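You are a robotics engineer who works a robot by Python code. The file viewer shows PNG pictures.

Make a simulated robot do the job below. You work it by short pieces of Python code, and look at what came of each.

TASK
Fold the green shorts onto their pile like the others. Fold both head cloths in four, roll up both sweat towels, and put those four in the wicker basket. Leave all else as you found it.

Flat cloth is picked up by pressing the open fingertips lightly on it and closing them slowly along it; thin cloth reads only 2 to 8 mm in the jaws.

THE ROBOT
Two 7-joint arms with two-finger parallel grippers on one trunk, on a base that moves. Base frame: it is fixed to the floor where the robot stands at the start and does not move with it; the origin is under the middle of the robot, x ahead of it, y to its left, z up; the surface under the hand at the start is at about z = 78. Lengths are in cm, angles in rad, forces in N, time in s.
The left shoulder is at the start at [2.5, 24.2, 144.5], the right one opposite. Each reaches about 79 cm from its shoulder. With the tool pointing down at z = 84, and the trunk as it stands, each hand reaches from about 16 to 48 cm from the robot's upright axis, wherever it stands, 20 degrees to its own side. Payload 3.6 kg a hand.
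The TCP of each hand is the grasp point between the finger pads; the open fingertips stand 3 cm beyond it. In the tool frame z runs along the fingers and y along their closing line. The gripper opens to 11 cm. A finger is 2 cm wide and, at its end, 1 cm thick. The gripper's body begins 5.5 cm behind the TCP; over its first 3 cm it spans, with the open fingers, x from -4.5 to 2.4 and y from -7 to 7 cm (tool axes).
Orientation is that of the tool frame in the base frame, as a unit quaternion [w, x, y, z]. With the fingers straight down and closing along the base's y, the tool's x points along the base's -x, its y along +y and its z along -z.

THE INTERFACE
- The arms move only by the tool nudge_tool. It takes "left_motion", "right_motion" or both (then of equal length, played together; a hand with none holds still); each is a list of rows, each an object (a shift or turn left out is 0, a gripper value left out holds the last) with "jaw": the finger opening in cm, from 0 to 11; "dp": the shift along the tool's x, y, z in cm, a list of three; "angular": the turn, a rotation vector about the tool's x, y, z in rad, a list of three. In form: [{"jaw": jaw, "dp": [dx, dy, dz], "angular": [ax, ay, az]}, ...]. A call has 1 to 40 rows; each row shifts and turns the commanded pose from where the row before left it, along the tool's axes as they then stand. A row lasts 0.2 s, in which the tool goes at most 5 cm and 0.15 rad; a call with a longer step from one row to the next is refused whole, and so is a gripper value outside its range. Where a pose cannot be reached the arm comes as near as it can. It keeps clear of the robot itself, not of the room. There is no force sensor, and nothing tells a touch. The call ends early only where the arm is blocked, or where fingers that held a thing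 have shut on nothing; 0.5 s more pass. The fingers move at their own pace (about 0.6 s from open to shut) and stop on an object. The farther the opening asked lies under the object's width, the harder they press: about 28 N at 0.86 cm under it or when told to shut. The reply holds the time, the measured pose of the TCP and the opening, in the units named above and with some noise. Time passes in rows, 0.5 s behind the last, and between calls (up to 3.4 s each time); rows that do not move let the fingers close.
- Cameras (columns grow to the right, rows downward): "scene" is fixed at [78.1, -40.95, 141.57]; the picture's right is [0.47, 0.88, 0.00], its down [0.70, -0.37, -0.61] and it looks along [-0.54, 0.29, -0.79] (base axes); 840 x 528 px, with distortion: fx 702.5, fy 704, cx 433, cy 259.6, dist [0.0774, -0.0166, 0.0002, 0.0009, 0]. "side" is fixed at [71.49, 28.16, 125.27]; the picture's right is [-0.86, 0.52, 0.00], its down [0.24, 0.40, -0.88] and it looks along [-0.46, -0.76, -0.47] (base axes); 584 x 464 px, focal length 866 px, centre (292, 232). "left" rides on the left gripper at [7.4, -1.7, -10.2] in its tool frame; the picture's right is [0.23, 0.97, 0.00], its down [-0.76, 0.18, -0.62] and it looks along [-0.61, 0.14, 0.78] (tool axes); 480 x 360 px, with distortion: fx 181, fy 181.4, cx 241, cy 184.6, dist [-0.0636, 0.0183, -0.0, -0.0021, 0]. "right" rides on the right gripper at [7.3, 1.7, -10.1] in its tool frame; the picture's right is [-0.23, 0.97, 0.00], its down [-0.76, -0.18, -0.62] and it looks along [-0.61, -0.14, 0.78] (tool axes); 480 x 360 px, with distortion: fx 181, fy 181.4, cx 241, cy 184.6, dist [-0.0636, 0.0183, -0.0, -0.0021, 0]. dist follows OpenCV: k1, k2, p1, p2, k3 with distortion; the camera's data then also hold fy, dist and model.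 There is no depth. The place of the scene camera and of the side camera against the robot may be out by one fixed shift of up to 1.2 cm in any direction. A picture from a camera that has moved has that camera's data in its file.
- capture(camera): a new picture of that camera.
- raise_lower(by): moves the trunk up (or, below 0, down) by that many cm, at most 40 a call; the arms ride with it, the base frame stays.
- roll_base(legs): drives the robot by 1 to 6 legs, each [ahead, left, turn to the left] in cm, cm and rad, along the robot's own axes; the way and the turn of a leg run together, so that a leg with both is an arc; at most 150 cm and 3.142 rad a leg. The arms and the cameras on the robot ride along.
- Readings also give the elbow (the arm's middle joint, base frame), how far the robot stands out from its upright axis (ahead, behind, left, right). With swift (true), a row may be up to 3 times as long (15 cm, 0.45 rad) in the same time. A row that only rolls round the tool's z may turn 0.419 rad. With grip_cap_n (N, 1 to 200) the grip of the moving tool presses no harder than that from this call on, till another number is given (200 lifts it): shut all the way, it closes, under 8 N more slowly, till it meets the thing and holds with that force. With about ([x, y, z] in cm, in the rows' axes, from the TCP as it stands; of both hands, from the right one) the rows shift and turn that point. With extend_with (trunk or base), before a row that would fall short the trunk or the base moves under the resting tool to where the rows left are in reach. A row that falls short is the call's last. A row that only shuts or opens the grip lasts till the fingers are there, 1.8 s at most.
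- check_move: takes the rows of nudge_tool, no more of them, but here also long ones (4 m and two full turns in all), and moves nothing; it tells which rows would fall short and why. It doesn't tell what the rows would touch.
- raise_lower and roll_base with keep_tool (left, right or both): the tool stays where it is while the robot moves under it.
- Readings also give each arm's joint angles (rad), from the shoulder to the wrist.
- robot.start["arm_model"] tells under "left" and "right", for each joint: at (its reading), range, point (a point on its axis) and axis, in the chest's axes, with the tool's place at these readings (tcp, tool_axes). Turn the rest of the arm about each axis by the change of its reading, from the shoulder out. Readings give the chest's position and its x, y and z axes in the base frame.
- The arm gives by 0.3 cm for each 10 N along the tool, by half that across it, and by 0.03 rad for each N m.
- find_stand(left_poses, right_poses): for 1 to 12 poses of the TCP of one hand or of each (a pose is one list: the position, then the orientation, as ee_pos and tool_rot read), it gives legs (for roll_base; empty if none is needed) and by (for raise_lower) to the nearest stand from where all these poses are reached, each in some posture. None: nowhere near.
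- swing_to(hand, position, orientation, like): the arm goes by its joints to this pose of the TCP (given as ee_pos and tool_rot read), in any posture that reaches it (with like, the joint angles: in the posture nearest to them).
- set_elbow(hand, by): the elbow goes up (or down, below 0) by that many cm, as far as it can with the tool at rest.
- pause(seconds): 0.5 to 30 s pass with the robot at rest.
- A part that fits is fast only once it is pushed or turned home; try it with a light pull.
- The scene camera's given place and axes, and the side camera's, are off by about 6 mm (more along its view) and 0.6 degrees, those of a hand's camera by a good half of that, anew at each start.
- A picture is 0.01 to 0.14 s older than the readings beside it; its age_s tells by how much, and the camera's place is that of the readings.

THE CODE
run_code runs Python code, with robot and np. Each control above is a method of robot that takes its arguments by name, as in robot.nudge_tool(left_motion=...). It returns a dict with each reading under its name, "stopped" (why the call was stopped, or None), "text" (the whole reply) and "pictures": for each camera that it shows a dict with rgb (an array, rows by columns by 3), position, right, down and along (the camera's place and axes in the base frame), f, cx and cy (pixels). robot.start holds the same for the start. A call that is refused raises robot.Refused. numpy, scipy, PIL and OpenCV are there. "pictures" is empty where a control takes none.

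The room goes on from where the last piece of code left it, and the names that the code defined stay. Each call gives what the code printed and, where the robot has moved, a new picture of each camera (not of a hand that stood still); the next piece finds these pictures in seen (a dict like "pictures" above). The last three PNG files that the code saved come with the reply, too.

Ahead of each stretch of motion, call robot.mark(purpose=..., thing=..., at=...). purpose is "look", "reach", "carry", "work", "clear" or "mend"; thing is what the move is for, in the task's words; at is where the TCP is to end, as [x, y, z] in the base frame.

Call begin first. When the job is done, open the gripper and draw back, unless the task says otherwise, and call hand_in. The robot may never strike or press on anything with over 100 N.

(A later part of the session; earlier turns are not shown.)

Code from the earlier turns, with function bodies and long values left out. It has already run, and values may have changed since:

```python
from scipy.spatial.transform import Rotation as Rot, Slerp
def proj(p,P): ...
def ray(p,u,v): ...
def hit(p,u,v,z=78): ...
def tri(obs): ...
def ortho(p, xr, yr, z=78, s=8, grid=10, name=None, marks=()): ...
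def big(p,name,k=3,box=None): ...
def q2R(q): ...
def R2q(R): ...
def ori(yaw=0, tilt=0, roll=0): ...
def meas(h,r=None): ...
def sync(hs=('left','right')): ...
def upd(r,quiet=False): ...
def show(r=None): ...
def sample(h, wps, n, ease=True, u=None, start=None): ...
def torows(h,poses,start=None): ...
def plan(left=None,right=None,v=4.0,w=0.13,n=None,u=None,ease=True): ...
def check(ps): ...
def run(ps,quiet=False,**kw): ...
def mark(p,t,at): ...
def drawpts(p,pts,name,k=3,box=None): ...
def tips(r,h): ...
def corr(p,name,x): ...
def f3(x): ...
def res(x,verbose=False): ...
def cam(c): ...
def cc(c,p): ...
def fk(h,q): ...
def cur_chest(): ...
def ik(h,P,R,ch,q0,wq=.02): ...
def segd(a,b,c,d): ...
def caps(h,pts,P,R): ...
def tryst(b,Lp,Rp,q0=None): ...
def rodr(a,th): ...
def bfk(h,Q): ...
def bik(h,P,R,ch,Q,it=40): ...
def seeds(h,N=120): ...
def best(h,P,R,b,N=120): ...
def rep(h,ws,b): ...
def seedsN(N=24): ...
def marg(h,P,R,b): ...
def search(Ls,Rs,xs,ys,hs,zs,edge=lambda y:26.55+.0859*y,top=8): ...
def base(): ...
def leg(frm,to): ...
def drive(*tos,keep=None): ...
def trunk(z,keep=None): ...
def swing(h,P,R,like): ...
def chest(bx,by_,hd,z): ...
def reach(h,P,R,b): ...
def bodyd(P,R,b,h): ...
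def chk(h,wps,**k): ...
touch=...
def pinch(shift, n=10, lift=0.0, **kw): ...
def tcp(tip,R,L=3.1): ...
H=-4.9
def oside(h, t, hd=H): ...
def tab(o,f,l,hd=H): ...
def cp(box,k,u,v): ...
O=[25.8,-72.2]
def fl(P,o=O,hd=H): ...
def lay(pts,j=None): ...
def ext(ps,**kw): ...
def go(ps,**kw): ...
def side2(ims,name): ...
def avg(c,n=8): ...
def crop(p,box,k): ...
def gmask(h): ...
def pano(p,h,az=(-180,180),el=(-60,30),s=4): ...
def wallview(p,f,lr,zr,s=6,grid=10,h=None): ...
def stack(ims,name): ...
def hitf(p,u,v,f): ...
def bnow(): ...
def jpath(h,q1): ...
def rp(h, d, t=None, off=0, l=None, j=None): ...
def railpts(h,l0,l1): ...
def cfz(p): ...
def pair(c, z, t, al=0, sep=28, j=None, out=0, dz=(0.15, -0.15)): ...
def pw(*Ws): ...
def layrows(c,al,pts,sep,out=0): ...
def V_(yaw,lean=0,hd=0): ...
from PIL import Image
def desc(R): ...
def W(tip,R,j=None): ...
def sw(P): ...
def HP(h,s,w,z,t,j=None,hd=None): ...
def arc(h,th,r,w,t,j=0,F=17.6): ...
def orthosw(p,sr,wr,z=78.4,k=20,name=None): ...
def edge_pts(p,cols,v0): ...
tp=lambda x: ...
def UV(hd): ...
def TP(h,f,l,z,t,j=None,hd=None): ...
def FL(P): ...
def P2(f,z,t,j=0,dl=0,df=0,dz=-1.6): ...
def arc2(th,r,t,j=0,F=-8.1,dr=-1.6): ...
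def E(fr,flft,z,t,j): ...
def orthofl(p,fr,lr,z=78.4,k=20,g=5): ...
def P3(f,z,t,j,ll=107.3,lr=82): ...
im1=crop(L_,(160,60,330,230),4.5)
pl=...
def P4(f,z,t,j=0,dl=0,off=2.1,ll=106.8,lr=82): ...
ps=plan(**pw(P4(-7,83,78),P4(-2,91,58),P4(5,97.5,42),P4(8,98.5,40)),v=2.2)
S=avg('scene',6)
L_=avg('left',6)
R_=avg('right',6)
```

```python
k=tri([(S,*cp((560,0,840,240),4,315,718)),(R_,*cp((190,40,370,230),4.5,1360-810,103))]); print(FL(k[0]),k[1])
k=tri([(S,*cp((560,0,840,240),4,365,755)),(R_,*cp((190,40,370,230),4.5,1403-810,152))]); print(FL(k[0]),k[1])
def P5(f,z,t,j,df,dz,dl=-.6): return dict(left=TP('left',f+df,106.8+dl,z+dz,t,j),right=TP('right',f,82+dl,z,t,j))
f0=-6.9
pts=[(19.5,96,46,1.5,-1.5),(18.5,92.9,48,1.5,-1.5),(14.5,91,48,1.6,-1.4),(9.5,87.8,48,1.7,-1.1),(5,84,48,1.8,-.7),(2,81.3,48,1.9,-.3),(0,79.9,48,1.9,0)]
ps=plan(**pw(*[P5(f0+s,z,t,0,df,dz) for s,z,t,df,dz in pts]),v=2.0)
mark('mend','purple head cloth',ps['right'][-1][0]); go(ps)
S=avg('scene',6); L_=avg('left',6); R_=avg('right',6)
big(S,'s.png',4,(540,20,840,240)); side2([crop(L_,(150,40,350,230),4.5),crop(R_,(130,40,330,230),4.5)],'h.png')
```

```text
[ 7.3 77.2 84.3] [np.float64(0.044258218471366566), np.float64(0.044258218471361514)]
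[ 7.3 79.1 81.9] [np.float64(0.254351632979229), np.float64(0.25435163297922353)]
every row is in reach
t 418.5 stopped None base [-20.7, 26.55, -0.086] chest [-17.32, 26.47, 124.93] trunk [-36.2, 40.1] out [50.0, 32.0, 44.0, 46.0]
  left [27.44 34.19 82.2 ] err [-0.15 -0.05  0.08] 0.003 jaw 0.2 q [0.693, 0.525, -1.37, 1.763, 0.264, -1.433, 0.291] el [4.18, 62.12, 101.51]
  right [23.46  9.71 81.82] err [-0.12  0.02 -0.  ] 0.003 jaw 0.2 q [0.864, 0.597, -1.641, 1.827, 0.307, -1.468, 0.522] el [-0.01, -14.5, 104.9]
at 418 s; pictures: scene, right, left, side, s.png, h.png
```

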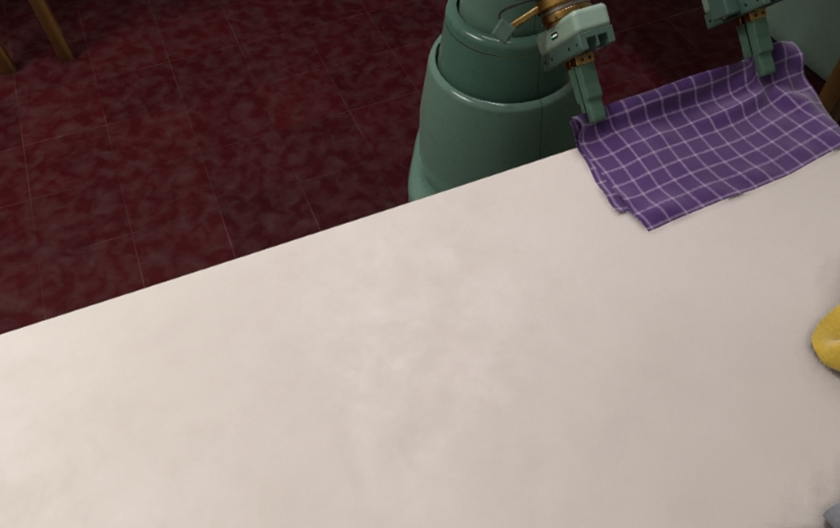

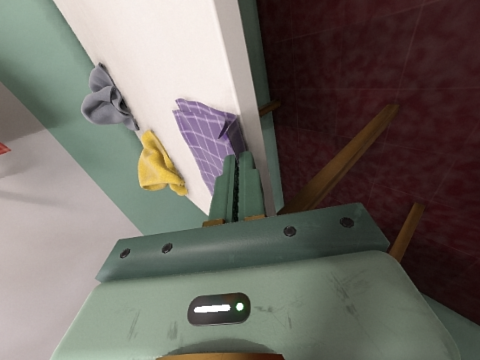

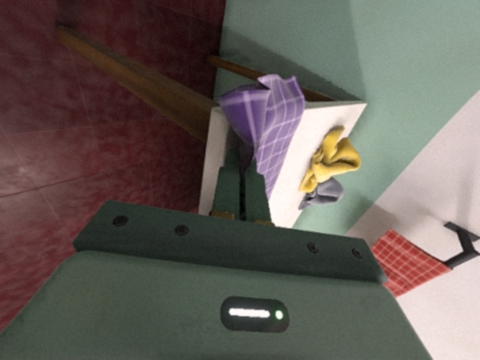

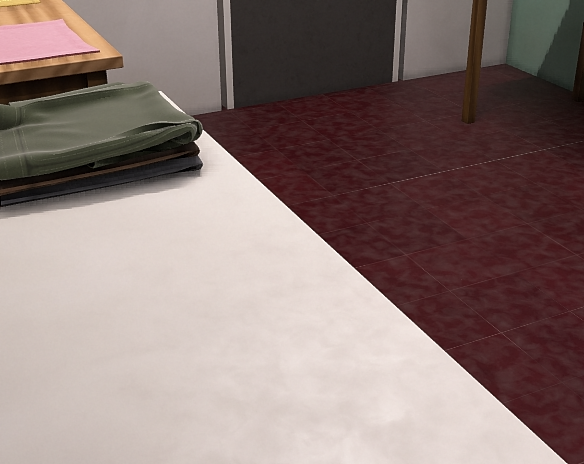

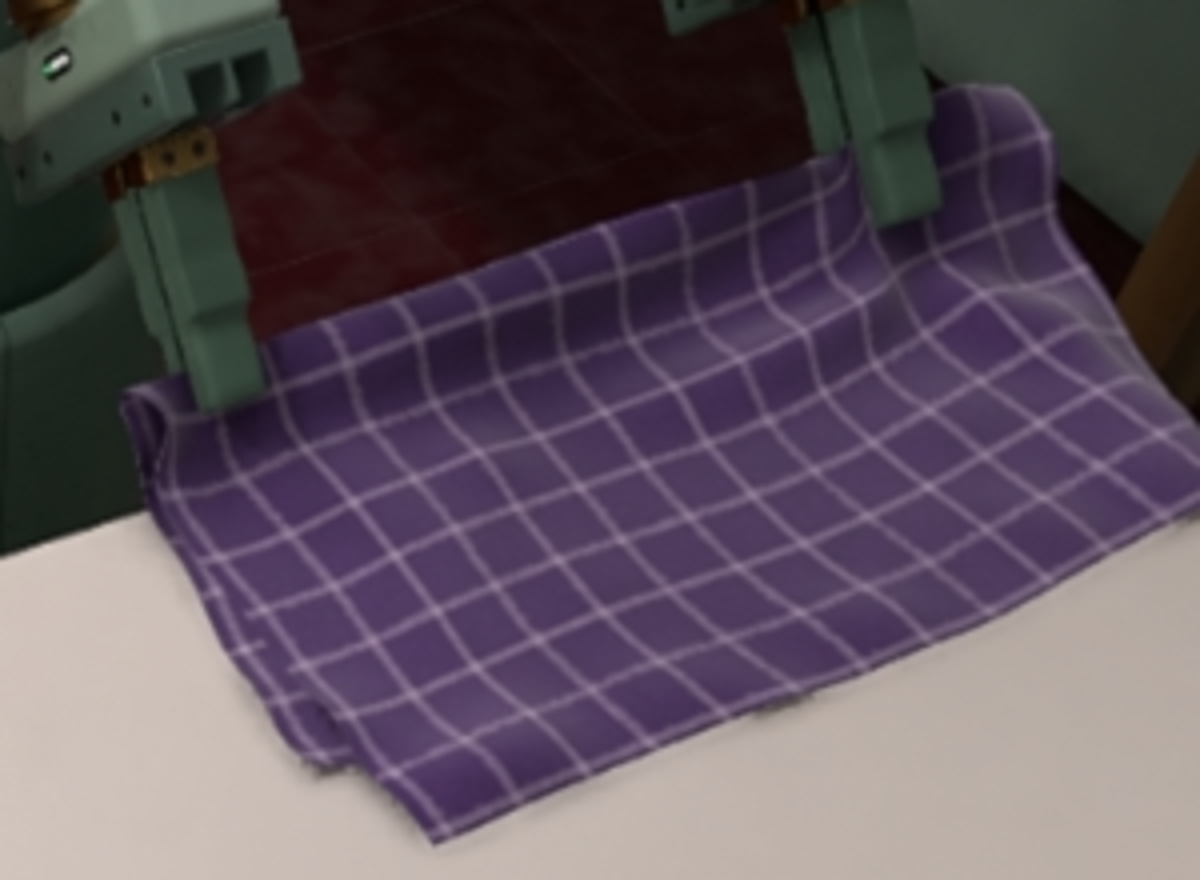

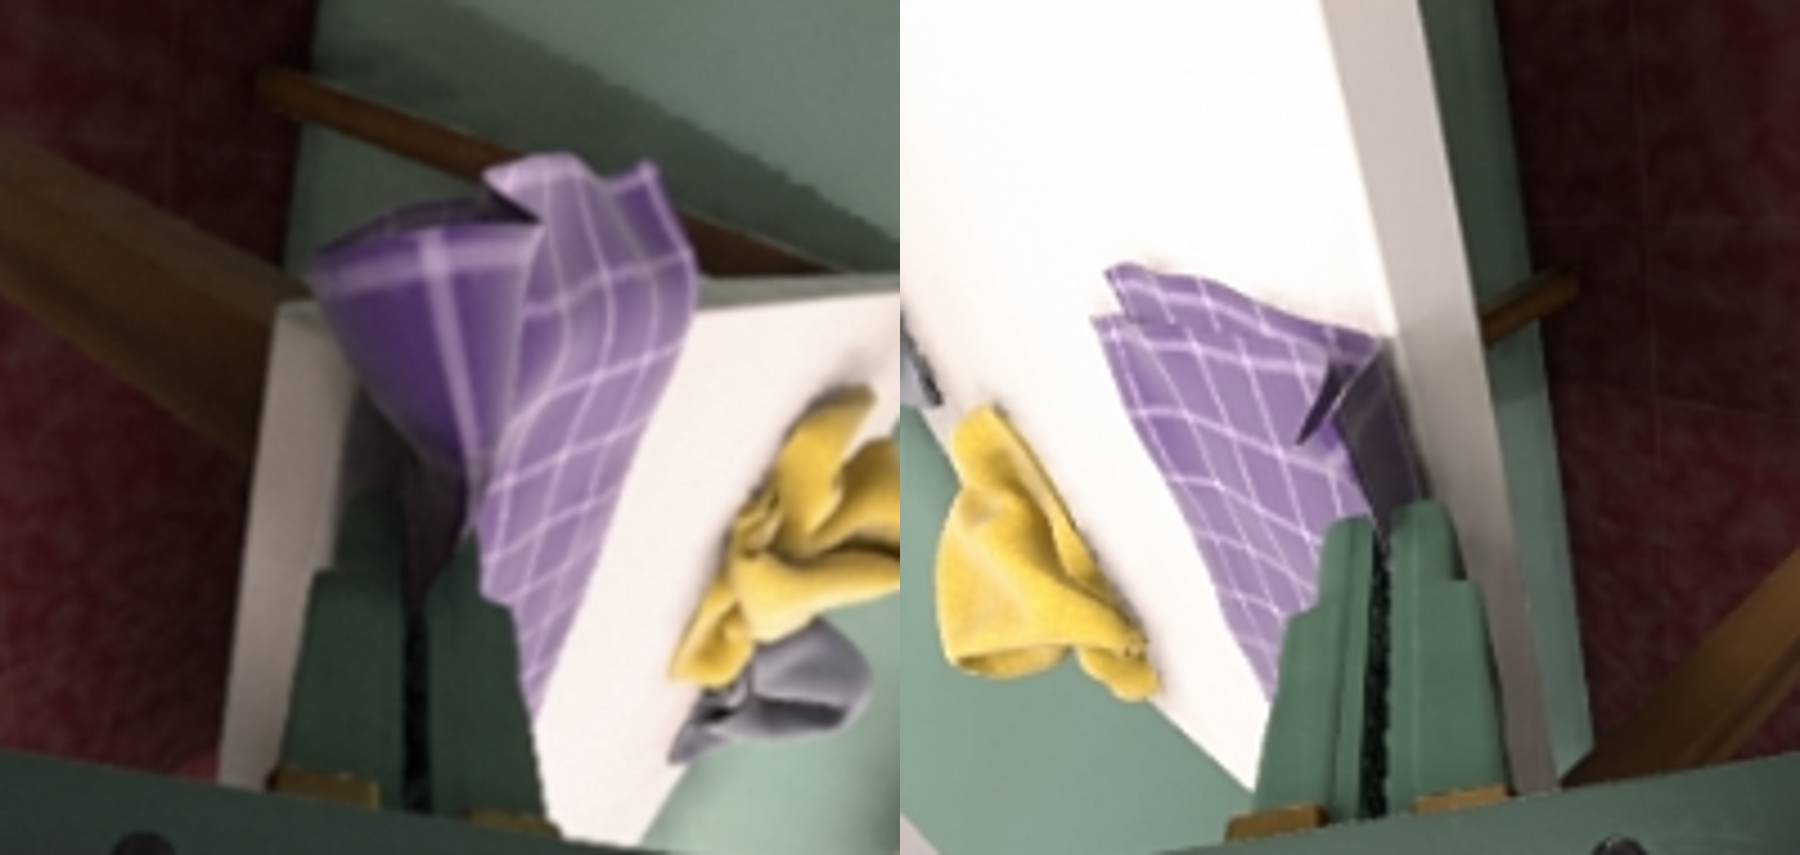

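```python
ps={'left':[],'right':[]}
for s,z,t,j in [(0,80.0,48,1.5),(-.3,80.2,47,2.8),(-1.5,80.9,44,3.4),(-3,82.2,40,3.6),(-4.5,84.5,36,3.8)]:
    e=P5(f0+s,z,t,j,1.9+s*.25,0)
    for h in e: ps[h].append(e[h])
mark('clear','purple head cloth',ps['right'][-1][0]); go(ps)
S=avg('scene',6); L_=avg('left',6); R_=avg('right',6)
big(S,'s.png',4,(540,20,840,240)); side2([crop(L_,(170,40,370,230),4.5),crop(R_,(110,40,310,230),4.5)],'h.png')
```

```text
every row is in reach
t 420.3 stopped None base [-20.69, 26.55, -0.086] chest [-17.31, 26.47, 124.96] trunk [-36.2, 40.1] out [46.0, 32.0, 46.0, 47.0]
  left [22.37 34.64 87.2 ] err [-0.1  -0.04  0.04] 0.005 jaw 3.8 q [0.682, 0.578, -1.262, 2.051, 0.677, -1.787, 0.286] el [3.9, 63.7, 102.19]
  right [19.46 10.01 86.82] err [-0.12 -0.02 -0.04] 0.004 jaw 3.8 q [0.918, 0.67, -1.557, 2.086, 0.719, -1.703, 0.475] el [0.22, -16.5, 106.91]
at 421 s; pictures: scene, right, left, side, s.png, h.png
```

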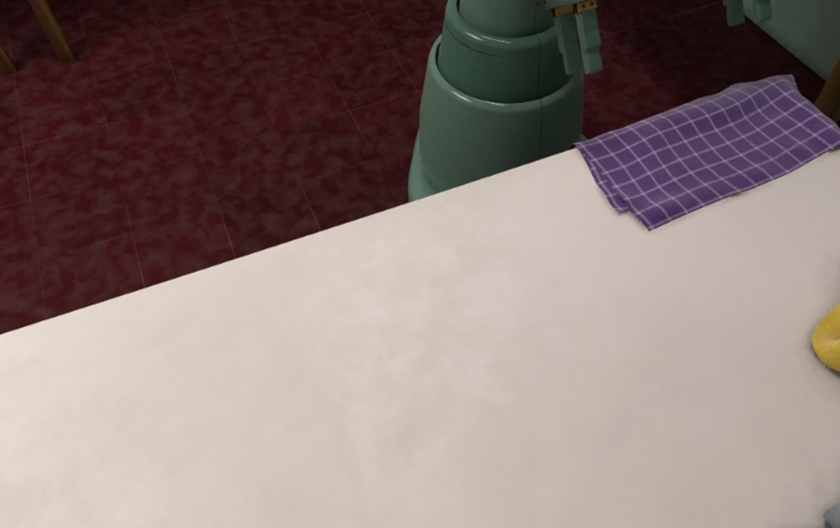

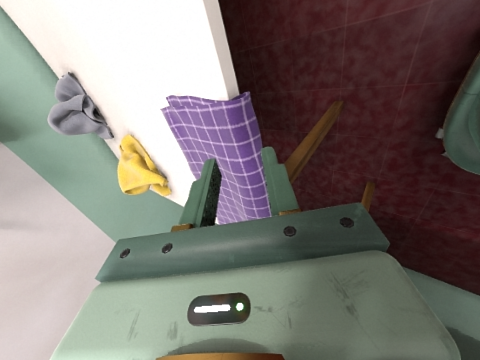

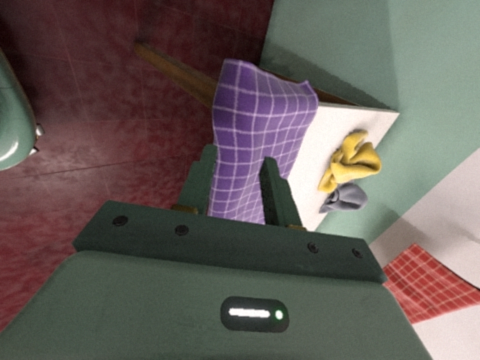

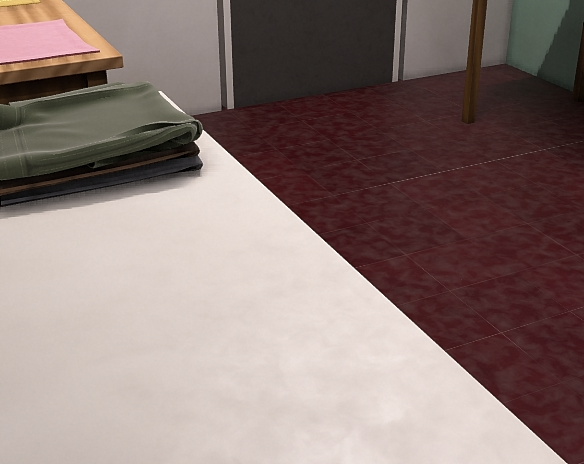

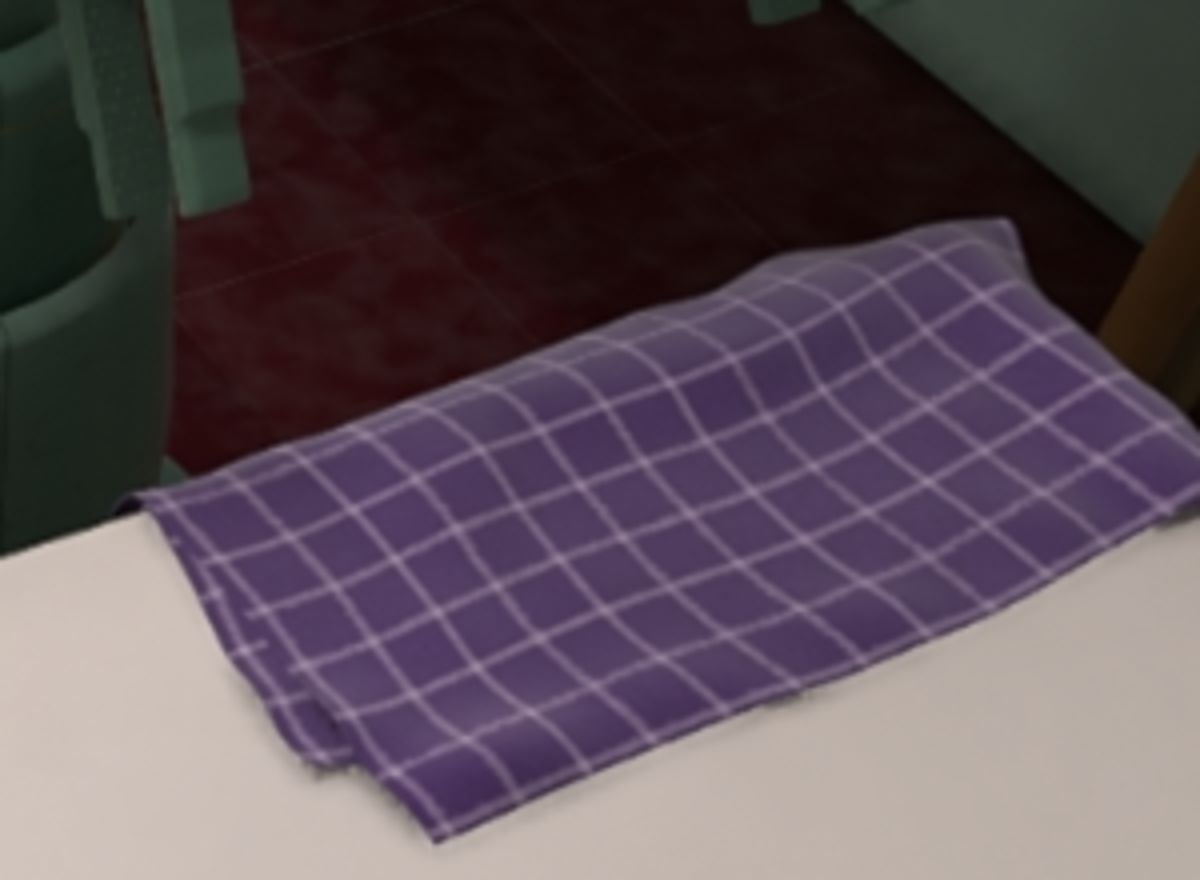

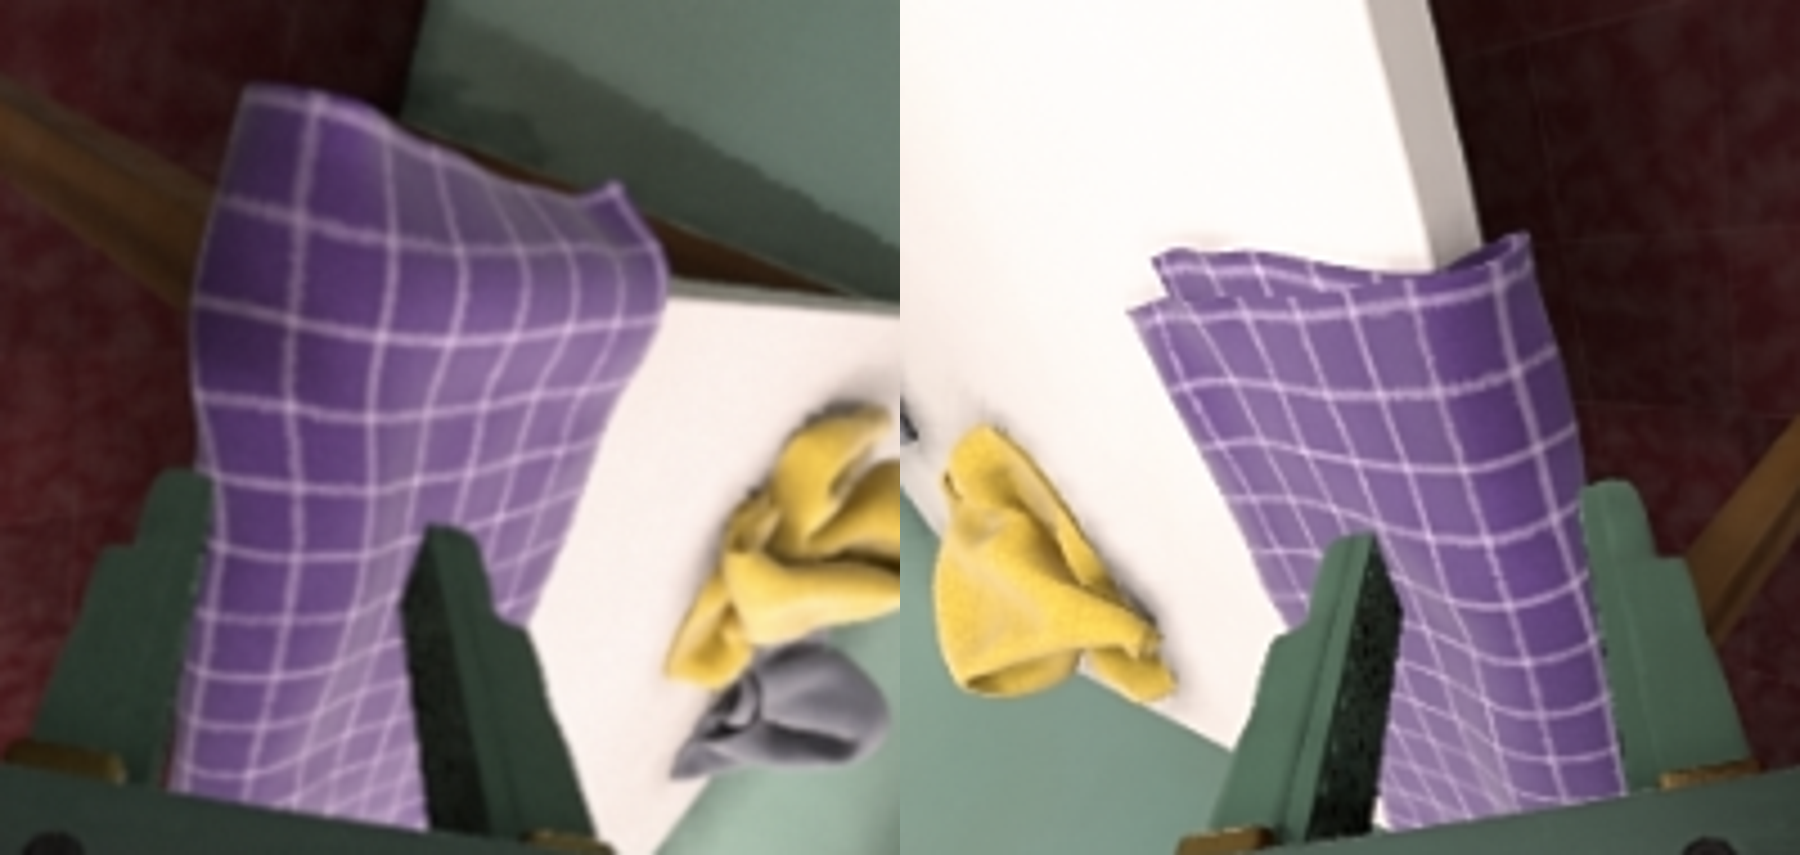

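```python
def FP(f,l,z,t,j=None,hd=-94.9,h='left'):
    R=oside('left',t,hd); P=np.r_[tab(O,f,l),z+.15]
    return (tcp(P,R),R,j)
poses=[FP(.3,113,77,80),FP(.3,109.8,78.5,80),FP(.3,103,90,55),FP(.3,95,93,25),FP(.3,85,88,-10),FP(.3,80.3,79.8,-35),FP(.3,77,82,-30)]
for bf,bl,bh,bz in [(-30,85,-4.9,125),(-30,85,-4.9,119),(-32,88,-4.9,119),(-30,86,-15,119),(-32,86,5,119)]:
    b=tab(O,bf,bl); bb=(b[0],b[1],bh,bz); print(bf,bl,bh,bz)
    for w in poses:
        o=best('left',w[0],w[1],bb,80); print('  ',round(o[-1][0],2),np.round(o[-1][1],2),FL(o[-1][2][3]),round(reach('left',w[0],w[1],bb),1))
```

```text
-30 85 -4.9 125
   0.34 [ 0.75  0.9  -1.85  0.92 -2.53 -1.69  2.51] [-11.9 131.9 107.1] 56.4
   0.31 [ 0.06  0.34  0.27  1.13  2.52 -2.4  -2.69] [-23.  120.3  95.5] 53.8
   0.42 [-0.1   0.3   0.23  2.1   2.18 -2.28 -2.04] [-27.6 118.9  95.2] 35.0
   0.12 [ 1.85  0.79 -2.25  2.39  1.38 -0.78 -1.27] [ -0.7 129.8 127. ] 27.6
   0.52 [ 1.15  0.12 -1.59  1.88  1.92 -2.31 -0.55] [  2.8 110.  108.9] 40.1
   0.03 [ 0.96 -0.37 -1.73  1.02  1.94 -2.57 -0.58] [ -3.4  95.2 106.1] 55.2
   -9.0 [ 0.49 -0.4   0.63  1.65 -1.12 -2.73  3.  ] [-11.   98.6  98.5] 55.0
-30 85 -4.9 119
   0.17 [-0.02  0.47  0.25  1.3   2.69 -2.36 -2.6 ] [-24.6 124.   91.2] 51.2
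   0.23 [-0.08  0.49  0.18  1.46  2.63 -2.15 -2.66] [-26.2 124.3  91.5] 48.6
   0.24 [ 0.72  1.45 -1.16  2.27  2.33 -0.76 -2.73] [-18.6 139.9 114.1] 30.7
   0.01 [ 1.67  0.95 -1.77  2.5   1.69 -1.19 -1.25] [ -2.6 132.9 117.2] 24.5
   0.5 [ 1.34  0.1  -1.57  1.99  2.16 -2.36 -0.38] [  6.2 109.4 107.5] 37.5
   0.06 [ 1.17 -0.34 -1.76  1.26  2.36 -2.77 -0.24] [  0.9  96.  103.5] 52.0
   0.02 [ 1.15 -0.38 -1.65  1.25  2.37 -2.84 -0.19] [  0.4  94.8 103.8] 52.2
-32 88 -4.9 119
   0.28 [ 1.05  1.06 -2.05  1.33 -2.58 -1.42  2.42] [-12.2 138.2 106.9] 50.8
   0.2 [ 1.06  1.09 -2.01  1.48 -2.67 -1.26  2.41] [-12.5 138.6 107.5] 48.3
   0.27 [ 1.19  1.34 -1.61  2.25  2.26 -0.67 -2.64] [-16.6 141.9 113.7] 31.3
   0.11 [ 2.1   0.67 -2.22  2.4   1.62 -0.75 -1.25] [ -0.5 129.8 126.9] 27.1
   0.42 [ 1.35  0.02 -1.55  1.84  2.14 -2.35 -0.46] [  4.1 109.8 107.7] 41.0
   -9.0 [ 0.18 -0.4   0.18  1.53 -1.21 -2.75  3.  ] [-21.  100.5  90. ] 55.3
   -9.0 [ 1.11 -0.4  -1.57  1.01  2.24 -2.86 -0.33] [ -2.4  97.3 103.1] 55.6
-30 86 -15 119
   0.37 [ 0.74  1.28 -1.89  1.39 -2.5  -1.49  2.28] [ -8.1 136.2 108.7] 49.8
   0.4 [ 0.99  1.29 -2.15  1.55 -2.47 -1.35  2.18] [ -6.7 136.1 110.2] 47.0
   0.14 [-0.29  0.36  0.5   2.38  2.32 -2.19 -1.91] [-26.4 122.5  91.7] 27.9
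   -9.0 [ 0.3   0.52 -0.26  2.51  2.32 -2.77 -0.63] [ -9.4 121.9  92. ] 20.5
   0.4 [ 1.35  0.25 -1.57  2.11  2.16 -2.32 -0.25] [ 10.4 108.2 107.8] 34.7
   0.03 [ 1.16 -0.18 -1.7   1.39  2.47 -2.83 -0.03] [  4.7  95.9 102.7] 49.8
   0.17 [ 1.26 -0.23 -1.71  1.38  2.35 -2.6  -0.21] [  5.5  94.1 105.4] 49.9
-32 86 5 119
   0.2 [ 0.29  0.55 -0.23  1.15  2.66 -2.12 -2.78] [-25.3 127.6  92.5] 53.6
   0.21 [ 0.22  0.48 -0.15  1.31  2.57 -2.09 -2.67] [-26.7 125.7  91.2] 51.1
   0.42 [ 1.1   1.12 -1.41  2.09  2.29 -0.92 -2.55] [-20.7 139.8 109.8] 35.1
   0.25 [ 2.11  0.51 -2.21  2.26  1.84 -0.68 -1.55] [ -5.1 128.5 128.2] 30.9
   0.3 [ 1.37 -0.1  -1.58  1.75  2.1  -2.3  -0.63] [  0.3 110.1 108.5] 43.0
   -9.0 [ 0.18 -0.4  -0.74  1.15  0.29 -2.86 -1.31] [-23.7  97.8  90.9] 56.5
   -9.0 [ 2.3  -0.4  -2.57  1.26 -2.86 -1.19 -1.67] [ -2.6 101.8 132.3] 56.7
at 421 s; pictures: none, as the robot has not moved
```

```python
def PR(f,l,z,t,j=0,sep=11.6,out=10,al=-90): return pair((f,l),z,t,al,sep,j,out)
seq=[PR(5,90,78.4,0),PR(3,96,94,10),PR(0,106,93,30),PR(0,98,86,38),PR(0,90,80,42),PR(0,87,83,30)]
sl=dict(left=W(np.r_[tab(O,3,104),78.3],V_(H-20,0,0)),right=W(np.r_[tab(O,3,84),78.3],V_(H+20,0,0)))
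for bf,bl,bh in [(-27,63,28),(-27,68,28),(-25,66,40),(-28,72,20),(-24,62,45)]:
    b=tab(O,bf,bl); bb=(b[0],b[1],bh,125); print(bf,bl,bh)
    for h in('left','right'):
        print('  ',h,[(round(float(best(h,w[h][0],w[h][1],bb,50)[-1][0]),2),int(reach(h,w[h][0],w[h][1],bb))) for w in [sl]+seq])
```

```text
-27 63 28
   left [(0.94, 48), (0.6, 39), (0.24, 30), (0.21, 29), (0.35, 33), (0.23, 39), (0.22, 35)]
   right [(0.56, 46), (0.41, 55), (0.41, 52), (0.31, 54), (0.62, 48), (0.77, 45), (0.74, 42)]
-27 68 28
   left [(0.92, 47), (0.59, 39), (0.22, 30), (0.17, 28), (0.38, 34), (0.01, 41), (0.0, 37)]
   right [(0.71, 42), (0.6, 52), (0.5, 47), (0.48, 49), (0.78, 44), (0.73, 42), (0.58, 38)]
-25 66 40
   left [(0.7, 50), (0.69, 41), (0.34, 33), (0.3, 32), (0.29, 35), (0.06, 41), (0.06, 38)]
   right [(0.63, 40), (0.83, 48), (0.79, 43), (0.69, 46), (0.64, 40), (0.58, 38), (0.43, 35)]
-28 72 20
   left [(0.82, 44), (0.54, 37), (0.15, 28), (0.09, 26), (0.15, 33), (0.0, 42), (0.12, 38)]
   right [(0.68, 42), (0.54, 52), (0.56, 47), (0.43, 49), (0.73, 44), (0.76, 42), (0.62, 39)]
-24 62 45
   left [(0.61, 53), (0.7, 42), (0.41, 34), (0.39, 34), (0.47, 36), (0.18, 41), (0.21, 37)]
   right [(0.62, 41), (0.81, 49), (0.84, 44), (0.68, 47), (0.71, 41), (0.61, 39), (0.46, 36)]
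at 421 s; pictures: none, as the robot has not moved
```

```python
import inspect
s=avg('scene',3); big(s,'a.png',1.6)
L=cam('left');R_=cam('right')
side2([crop(L,(0,0,480,360),1.6),crop(R_,(0,0,480,360),1.6)],'b.png')
show()
```

```text
t 420.3 stopped None base [-20.69, 26.55, -0.086] chest [-17.31, 26.47, 124.96] trunk [-36.2, 40.1] out [46.0, 32.0, 46.0, 47.0]
  left [22.37 34.64 87.2 ] err [-0.1  -0.04  0.04] 0.005 jaw 3.8 q [0.682, 0.578, -1.262, 2.051, 0.677, -1.787, 0.286] el [3.9, 63.7, 102.19]
  right [19.46 10.01 86.82] err [-0.12 -0.02 -0.04] 0.004 jaw 3.8 q [0.918, 0.67, -1.557, 2.086, 0.719, -1.703, 0.475] el [0.22, -16.5, 106.91]
at 421 s; pictures: a.png, b.png
```

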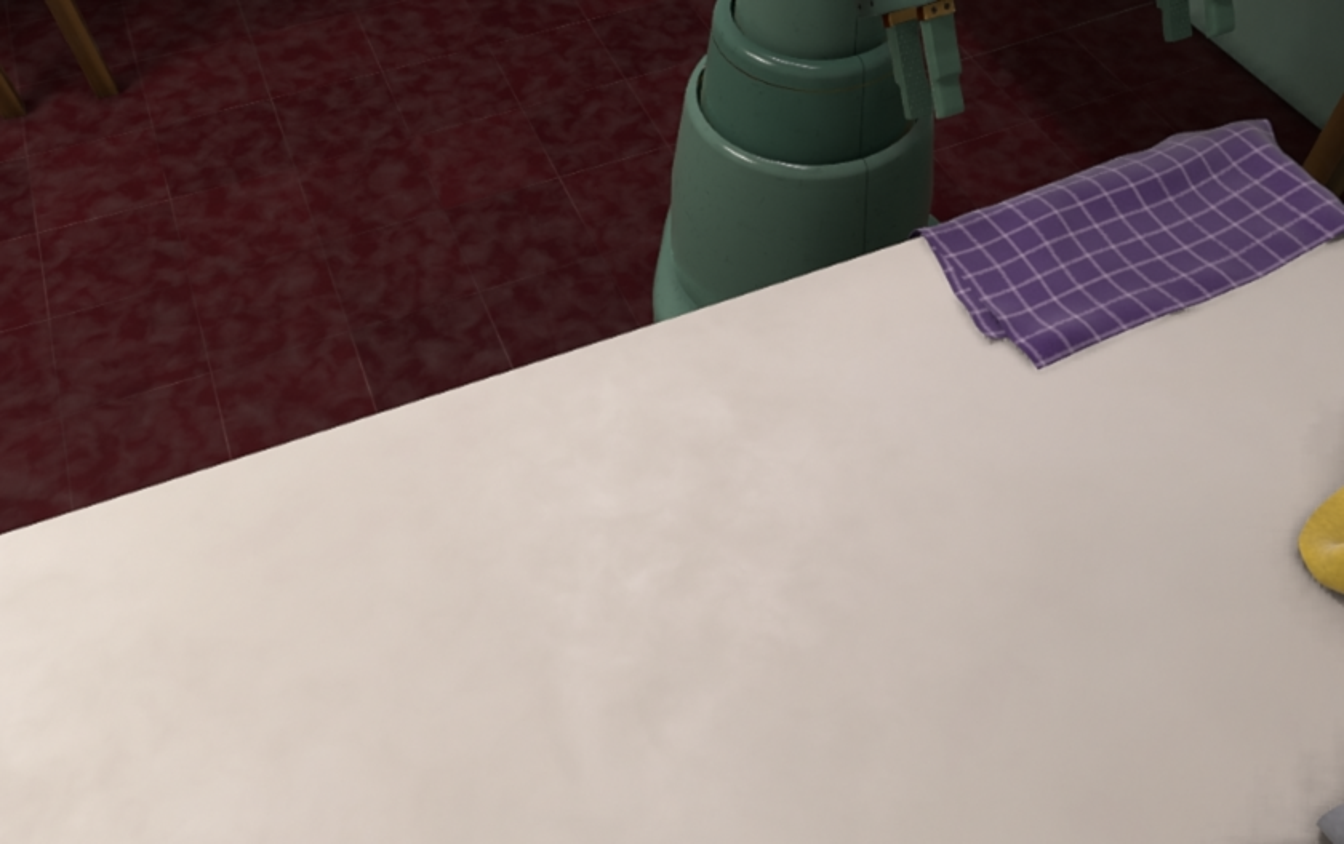

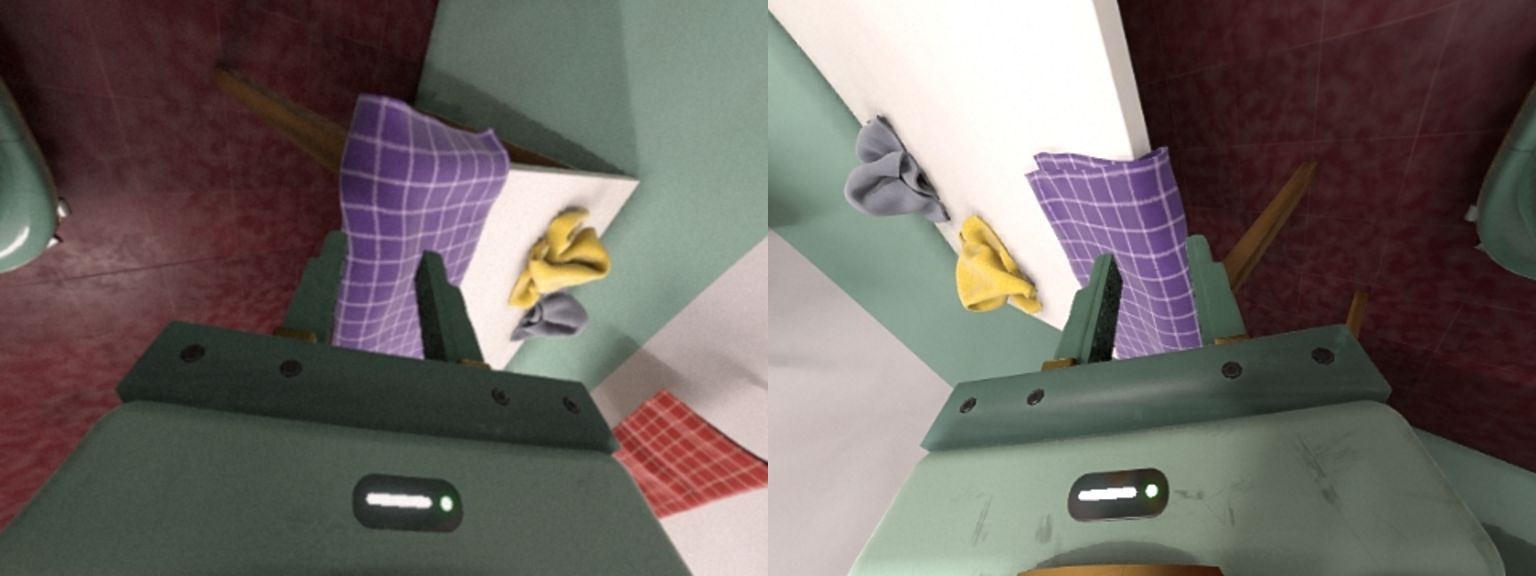

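```python
Image.fromarray(orthofl(s,(-12,20),(72,116),78.3,24)).save('a.png')
def one(h,f,l,z,t=0,j=9,out=0,hd=90):
    R=oside(h,t,H+hd)*Rot.from_euler('y',-out,degrees=True)
    return (tcp(np.r_[tab(O,f,l),z],R),R,j)
keys=[{'left':one('left',3,103,78.4),'right':one('right',3,84,78.2)},{'left':one('left',8.5,98,78.4),'right':one('right',8.5,79,78.2)},
 PR(5.5,90,78.2,0),PR(3,96,94,10),PR(0,106,93,30),PR(0,98,86,38),PR(0,90,80,42),PR(0,87,83,30)]
for bf,bl,hd in [(-27,63,28),(-24,62,45),(-24,62,38),(-27,66,35),(-22,60,55)]:
    b=(*tab(O,bf,bl),H+hd,125)
    print((bf,bl,hd),[ (round(best('left',*K['left'][:2],b,60)[-1][0],2),round(best('right',*K['right'][:2],b,60)[-1][0],2)) for K in keys])
```

```text
(-27, 63, 28) [(np.float64(0.94), np.float64(0.47)), (np.float64(0.83), np.float64(0.67)), (np.float64(0.55), np.float64(0.25)), (np.float64(0.16), np.float64(0.32)), (np.float64(0.14), np.float64(0.17)), (np.float64(0.3), np.float64(0.51)), (np.float64(0.22), np.float64(0.75)), (np.float64(0.11), np.float64(0.77))]
(-24, 62, 45) [(np.float64(0.75), np.float64(0.73)), (np.float64(0.53), np.float64(0.64)), (np.float64(0.7), np.float64(0.7)), (np.float64(0.33), np.float64(0.71)), (np.float64(0.31), np.float64(0.57)), (np.float64(0.41), np.float64(0.79)), (np.float64(0.18), np.float64(0.67)), (np.float64(0.21), np.float64(0.53))]
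(-24, 62, 38) [(np.float64(0.88), np.float64(0.53)), (np.float64(0.72), np.float64(0.75)), (np.float64(0.6), np.float64(0.51)), (np.float64(0.22), np.float64(0.53)), (np.float64(0.21), np.float64(0.39)), (np.float64(0.32), np.float64(0.68)), (np.float64(0.11), np.float64(0.77)), (np.float64(0.14), np.float64(0.63))]
(-27, 66, 35) [(np.float64(0.86), np.float64(0.7)), (np.float64(0.65), np.float64(0.71)), (np.float64(0.65), np.float64(0.59)), (np.float64(0.26), np.float64(0.54)), (np.float64(0.22), np.float64(0.47)), (np.float64(0.37), np.float64(0.76)), (np.float64(0.11), np.float64(0.75)), (np.float64(0.21), np.float64(0.61))]
(-22, 60, 55) [(np.float64(0.56), np.float64(0.68)), (np.float64(0.33), np.float64(0.54)), (np.float64(0.7), np.float64(0.87)), (np.float64(0.45), np.float64(0.81)), (np.float64(0.44), np.float64(0.73)), (np.float64(0.47), np.float64(0.67)), (np.float64(0.19), np.float64(0.57)), (np.float64(0.22), np.float64(0.43))]
at 421 s; pictures: a.png
```

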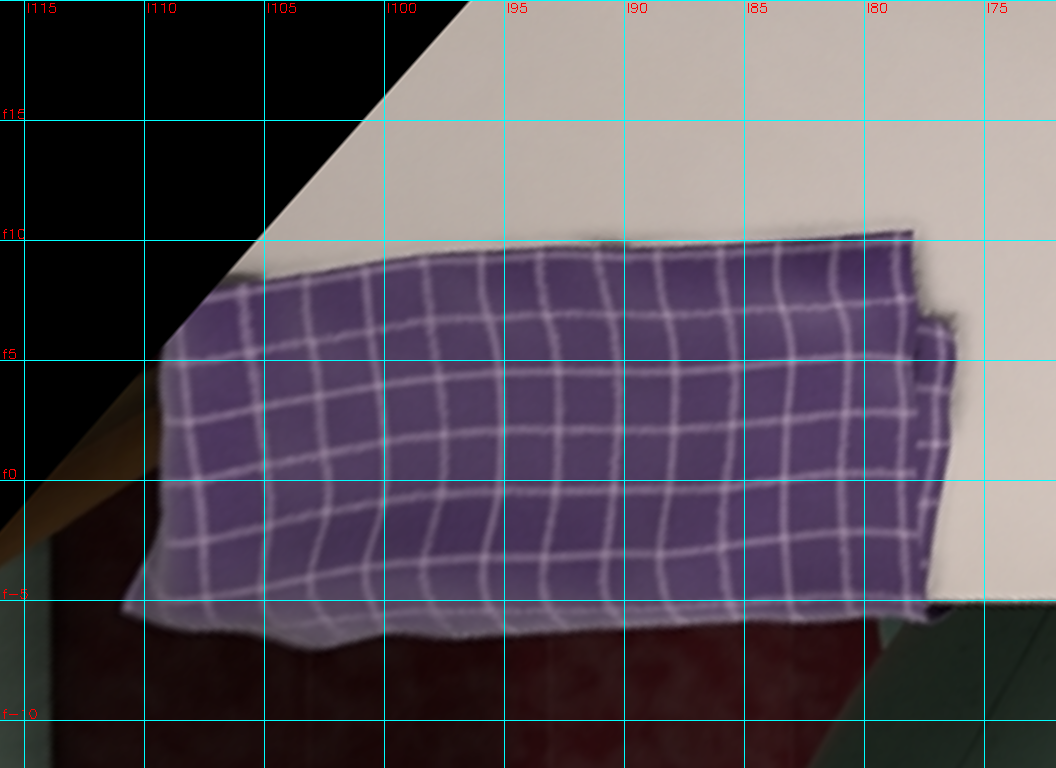

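```python
mark('reach','purple head cloth',[*tab(O,3,103),85])
drive((*tab(O,-24,62),H+45))
print(FL(tp(meas('left'))),FL(tp(meas('right'))))
ps=plan(left=[one('left',3.5,102.5,83,0,8)],right=[one('right',3.8,84,83,0,8)])
check(ps)
```

```text
t 424.1 stopped None base [7.26, -8.58, 0.703] chest [9.68, -6.18, 124.96] trunk [-36.3, 40.0] out [46.0, 31.0, 46.0, 47.0]
  left [31.74 27.77 87.23] err [0. 0. 0.] 0.0 jaw 3.8 q [0.682, 0.579, -1.262, 2.053, 0.677, -1.789, 0.288] el [-1.8, 35.1, 102.21]
  right [47.24  8.43 86.82] err [0. 0. 0.] 0.0 jaw 3.8 q [0.918, 0.67, -1.557, 2.086, 0.719, -1.703, 0.475] el [52.61, -23.91, 106.88]
[ -1.3 101.4  84.7] [15.8 83.5 84.3]
every row is in reach
at 424 s; pictures: scene, right, left, side
```

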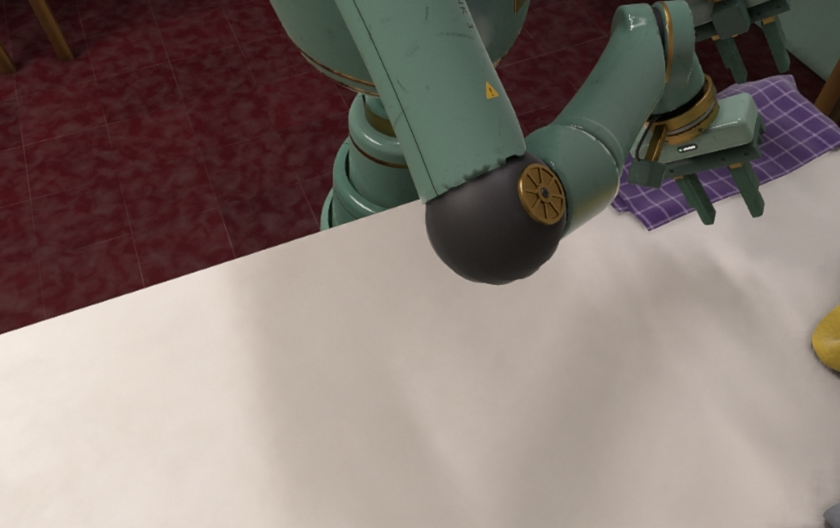

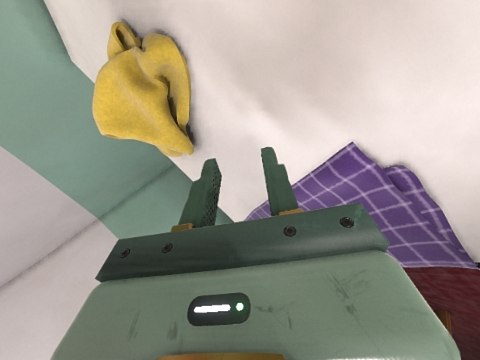

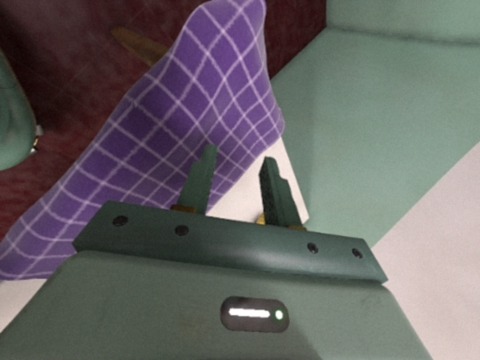

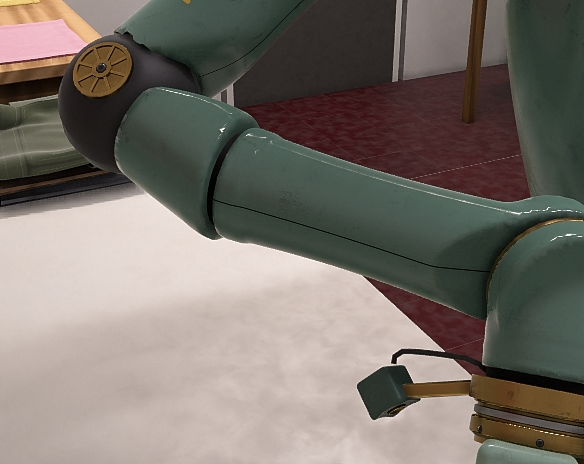

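```python
mark('reach','purple head cloth',[*tab(O,3.5,102.5),81.3])
ps=plan(left=[one('left',3.3,102.4,82.3,0,7),one('left',3.5,102.5,78.7,0,8)],right=[one('right',4.6,84,82.3,0,7),one('right',3.8,84,78.3,0,8)],v=2.5,w=.12)
r=go(ps)
touch(['left','right'],step=.25,give=.17,maxd=1.25)
```

```text
every row is in reach
t 427.2 stopped None base [7.25, -8.57, 0.703] chest [9.71, -6.18, 124.96] trunk [-36.3, 40.0] out [54.0, 31.0, 36.0, 38.0]
  left [38.04 29.66 81.71] err [-0.    0.03 -0.09] 0.008 jaw 8.1 q [0.777, 0.187, -0.911, 1.288, 1.283, -1.988, 0.637] el [9.19, 29.8, 101.8]
  right [36.81 11.15 81.37] err [ 0.05 -0.02 -0.03] 0.004 jaw 8.11 q [1.042, 0.349, -1.641, 1.731, 1.449, -1.682, -0.382] el [50.61, -13.5, 106.87]
left cmd 81.55 meas [38.04 29.62 81.57] give 0.02 ; right cmd 81.15 meas [36.8  11.23 81.15] give 0.0 ; 
left cmd 81.3 meas [38.06 29.59 81.44] give 0.14 ; right cmd 80.9 meas [36.78 11.21 81.06] give 0.16 ; 
left cmd 81.05 meas [38.1  29.6  81.42] give 0.37 ; right cmd 80.65 meas [36.76 11.27 81.04] give 0.39 ;
at 430 s; pictures: scene, right, left, side
```

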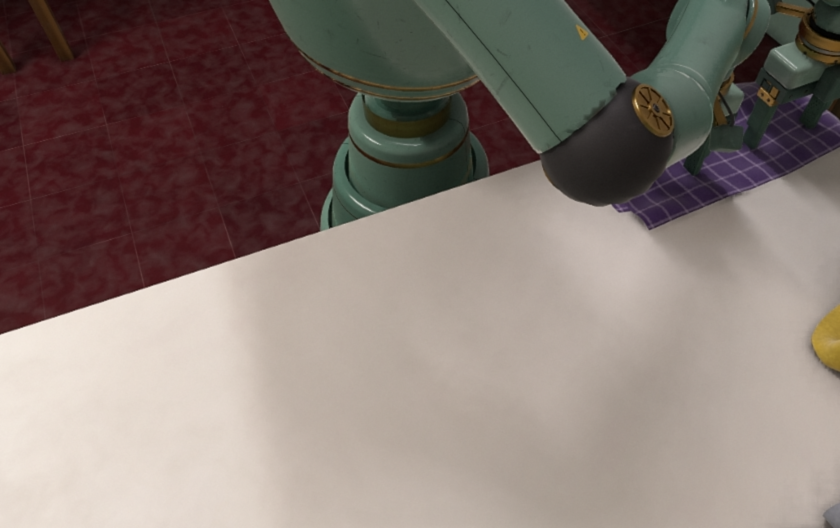

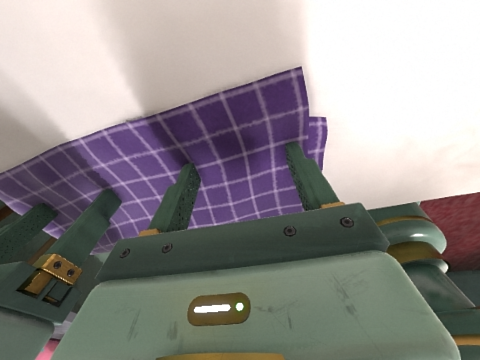

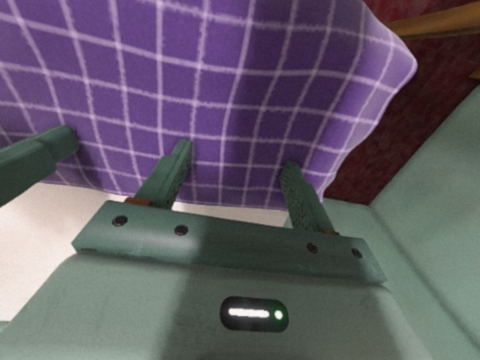

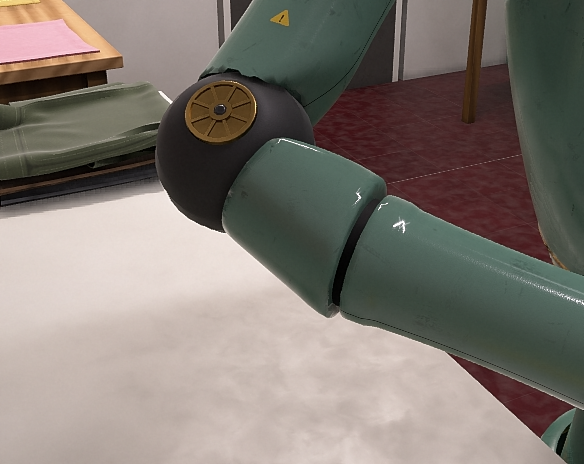

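```python
mark('work','purple head cloth',[*tab(O,9.9,97.5),81.2])
def oneT(h,f,l,zt,j=8,**k): return one(h,f,l,zt-3.1,0,j,**k)
ps=plan(left=[oneT('left',6.7,100.0,81.22),oneT('left',9.9,97.5,81.22)],right=[oneT('right',6.4,81.5,80.84),oneT('right',9.1,79,80.84)],v=1.0)
r=go(ps)
L=cam('left');R_=cam('right')
side2([Image.fromarray(orthofl(p,(-10,20),(66,114),78.2,16)) for p in (L,R_)],'a.png')
```

```text
every row is in reach
t 433.1 stopped None base [7.25, -8.57, 0.703] chest [9.64, -6.21, 124.97] trunk [-36.3, 40.0] out [55.0, 31.0, 30.0, 44.0]
  left [44.   24.1  81.44] err [0.01 0.   0.22] 0.006 jaw 7.79 q [0.859, -0.042, -0.96, 1.021, 1.18, -1.878, 0.609] el [15.2, 25.3, 103.51]
  right [41.58  5.81 81.05] err [-0.03  0.08  0.21] 0.008 jaw 8.01 q [1.033, 0.557, -1.634, 1.84, 1.419, -1.621, -0.489] el [53.02, -19.51, 108.01]
at 433 s; pictures: scene, right, left, side, a.png
```

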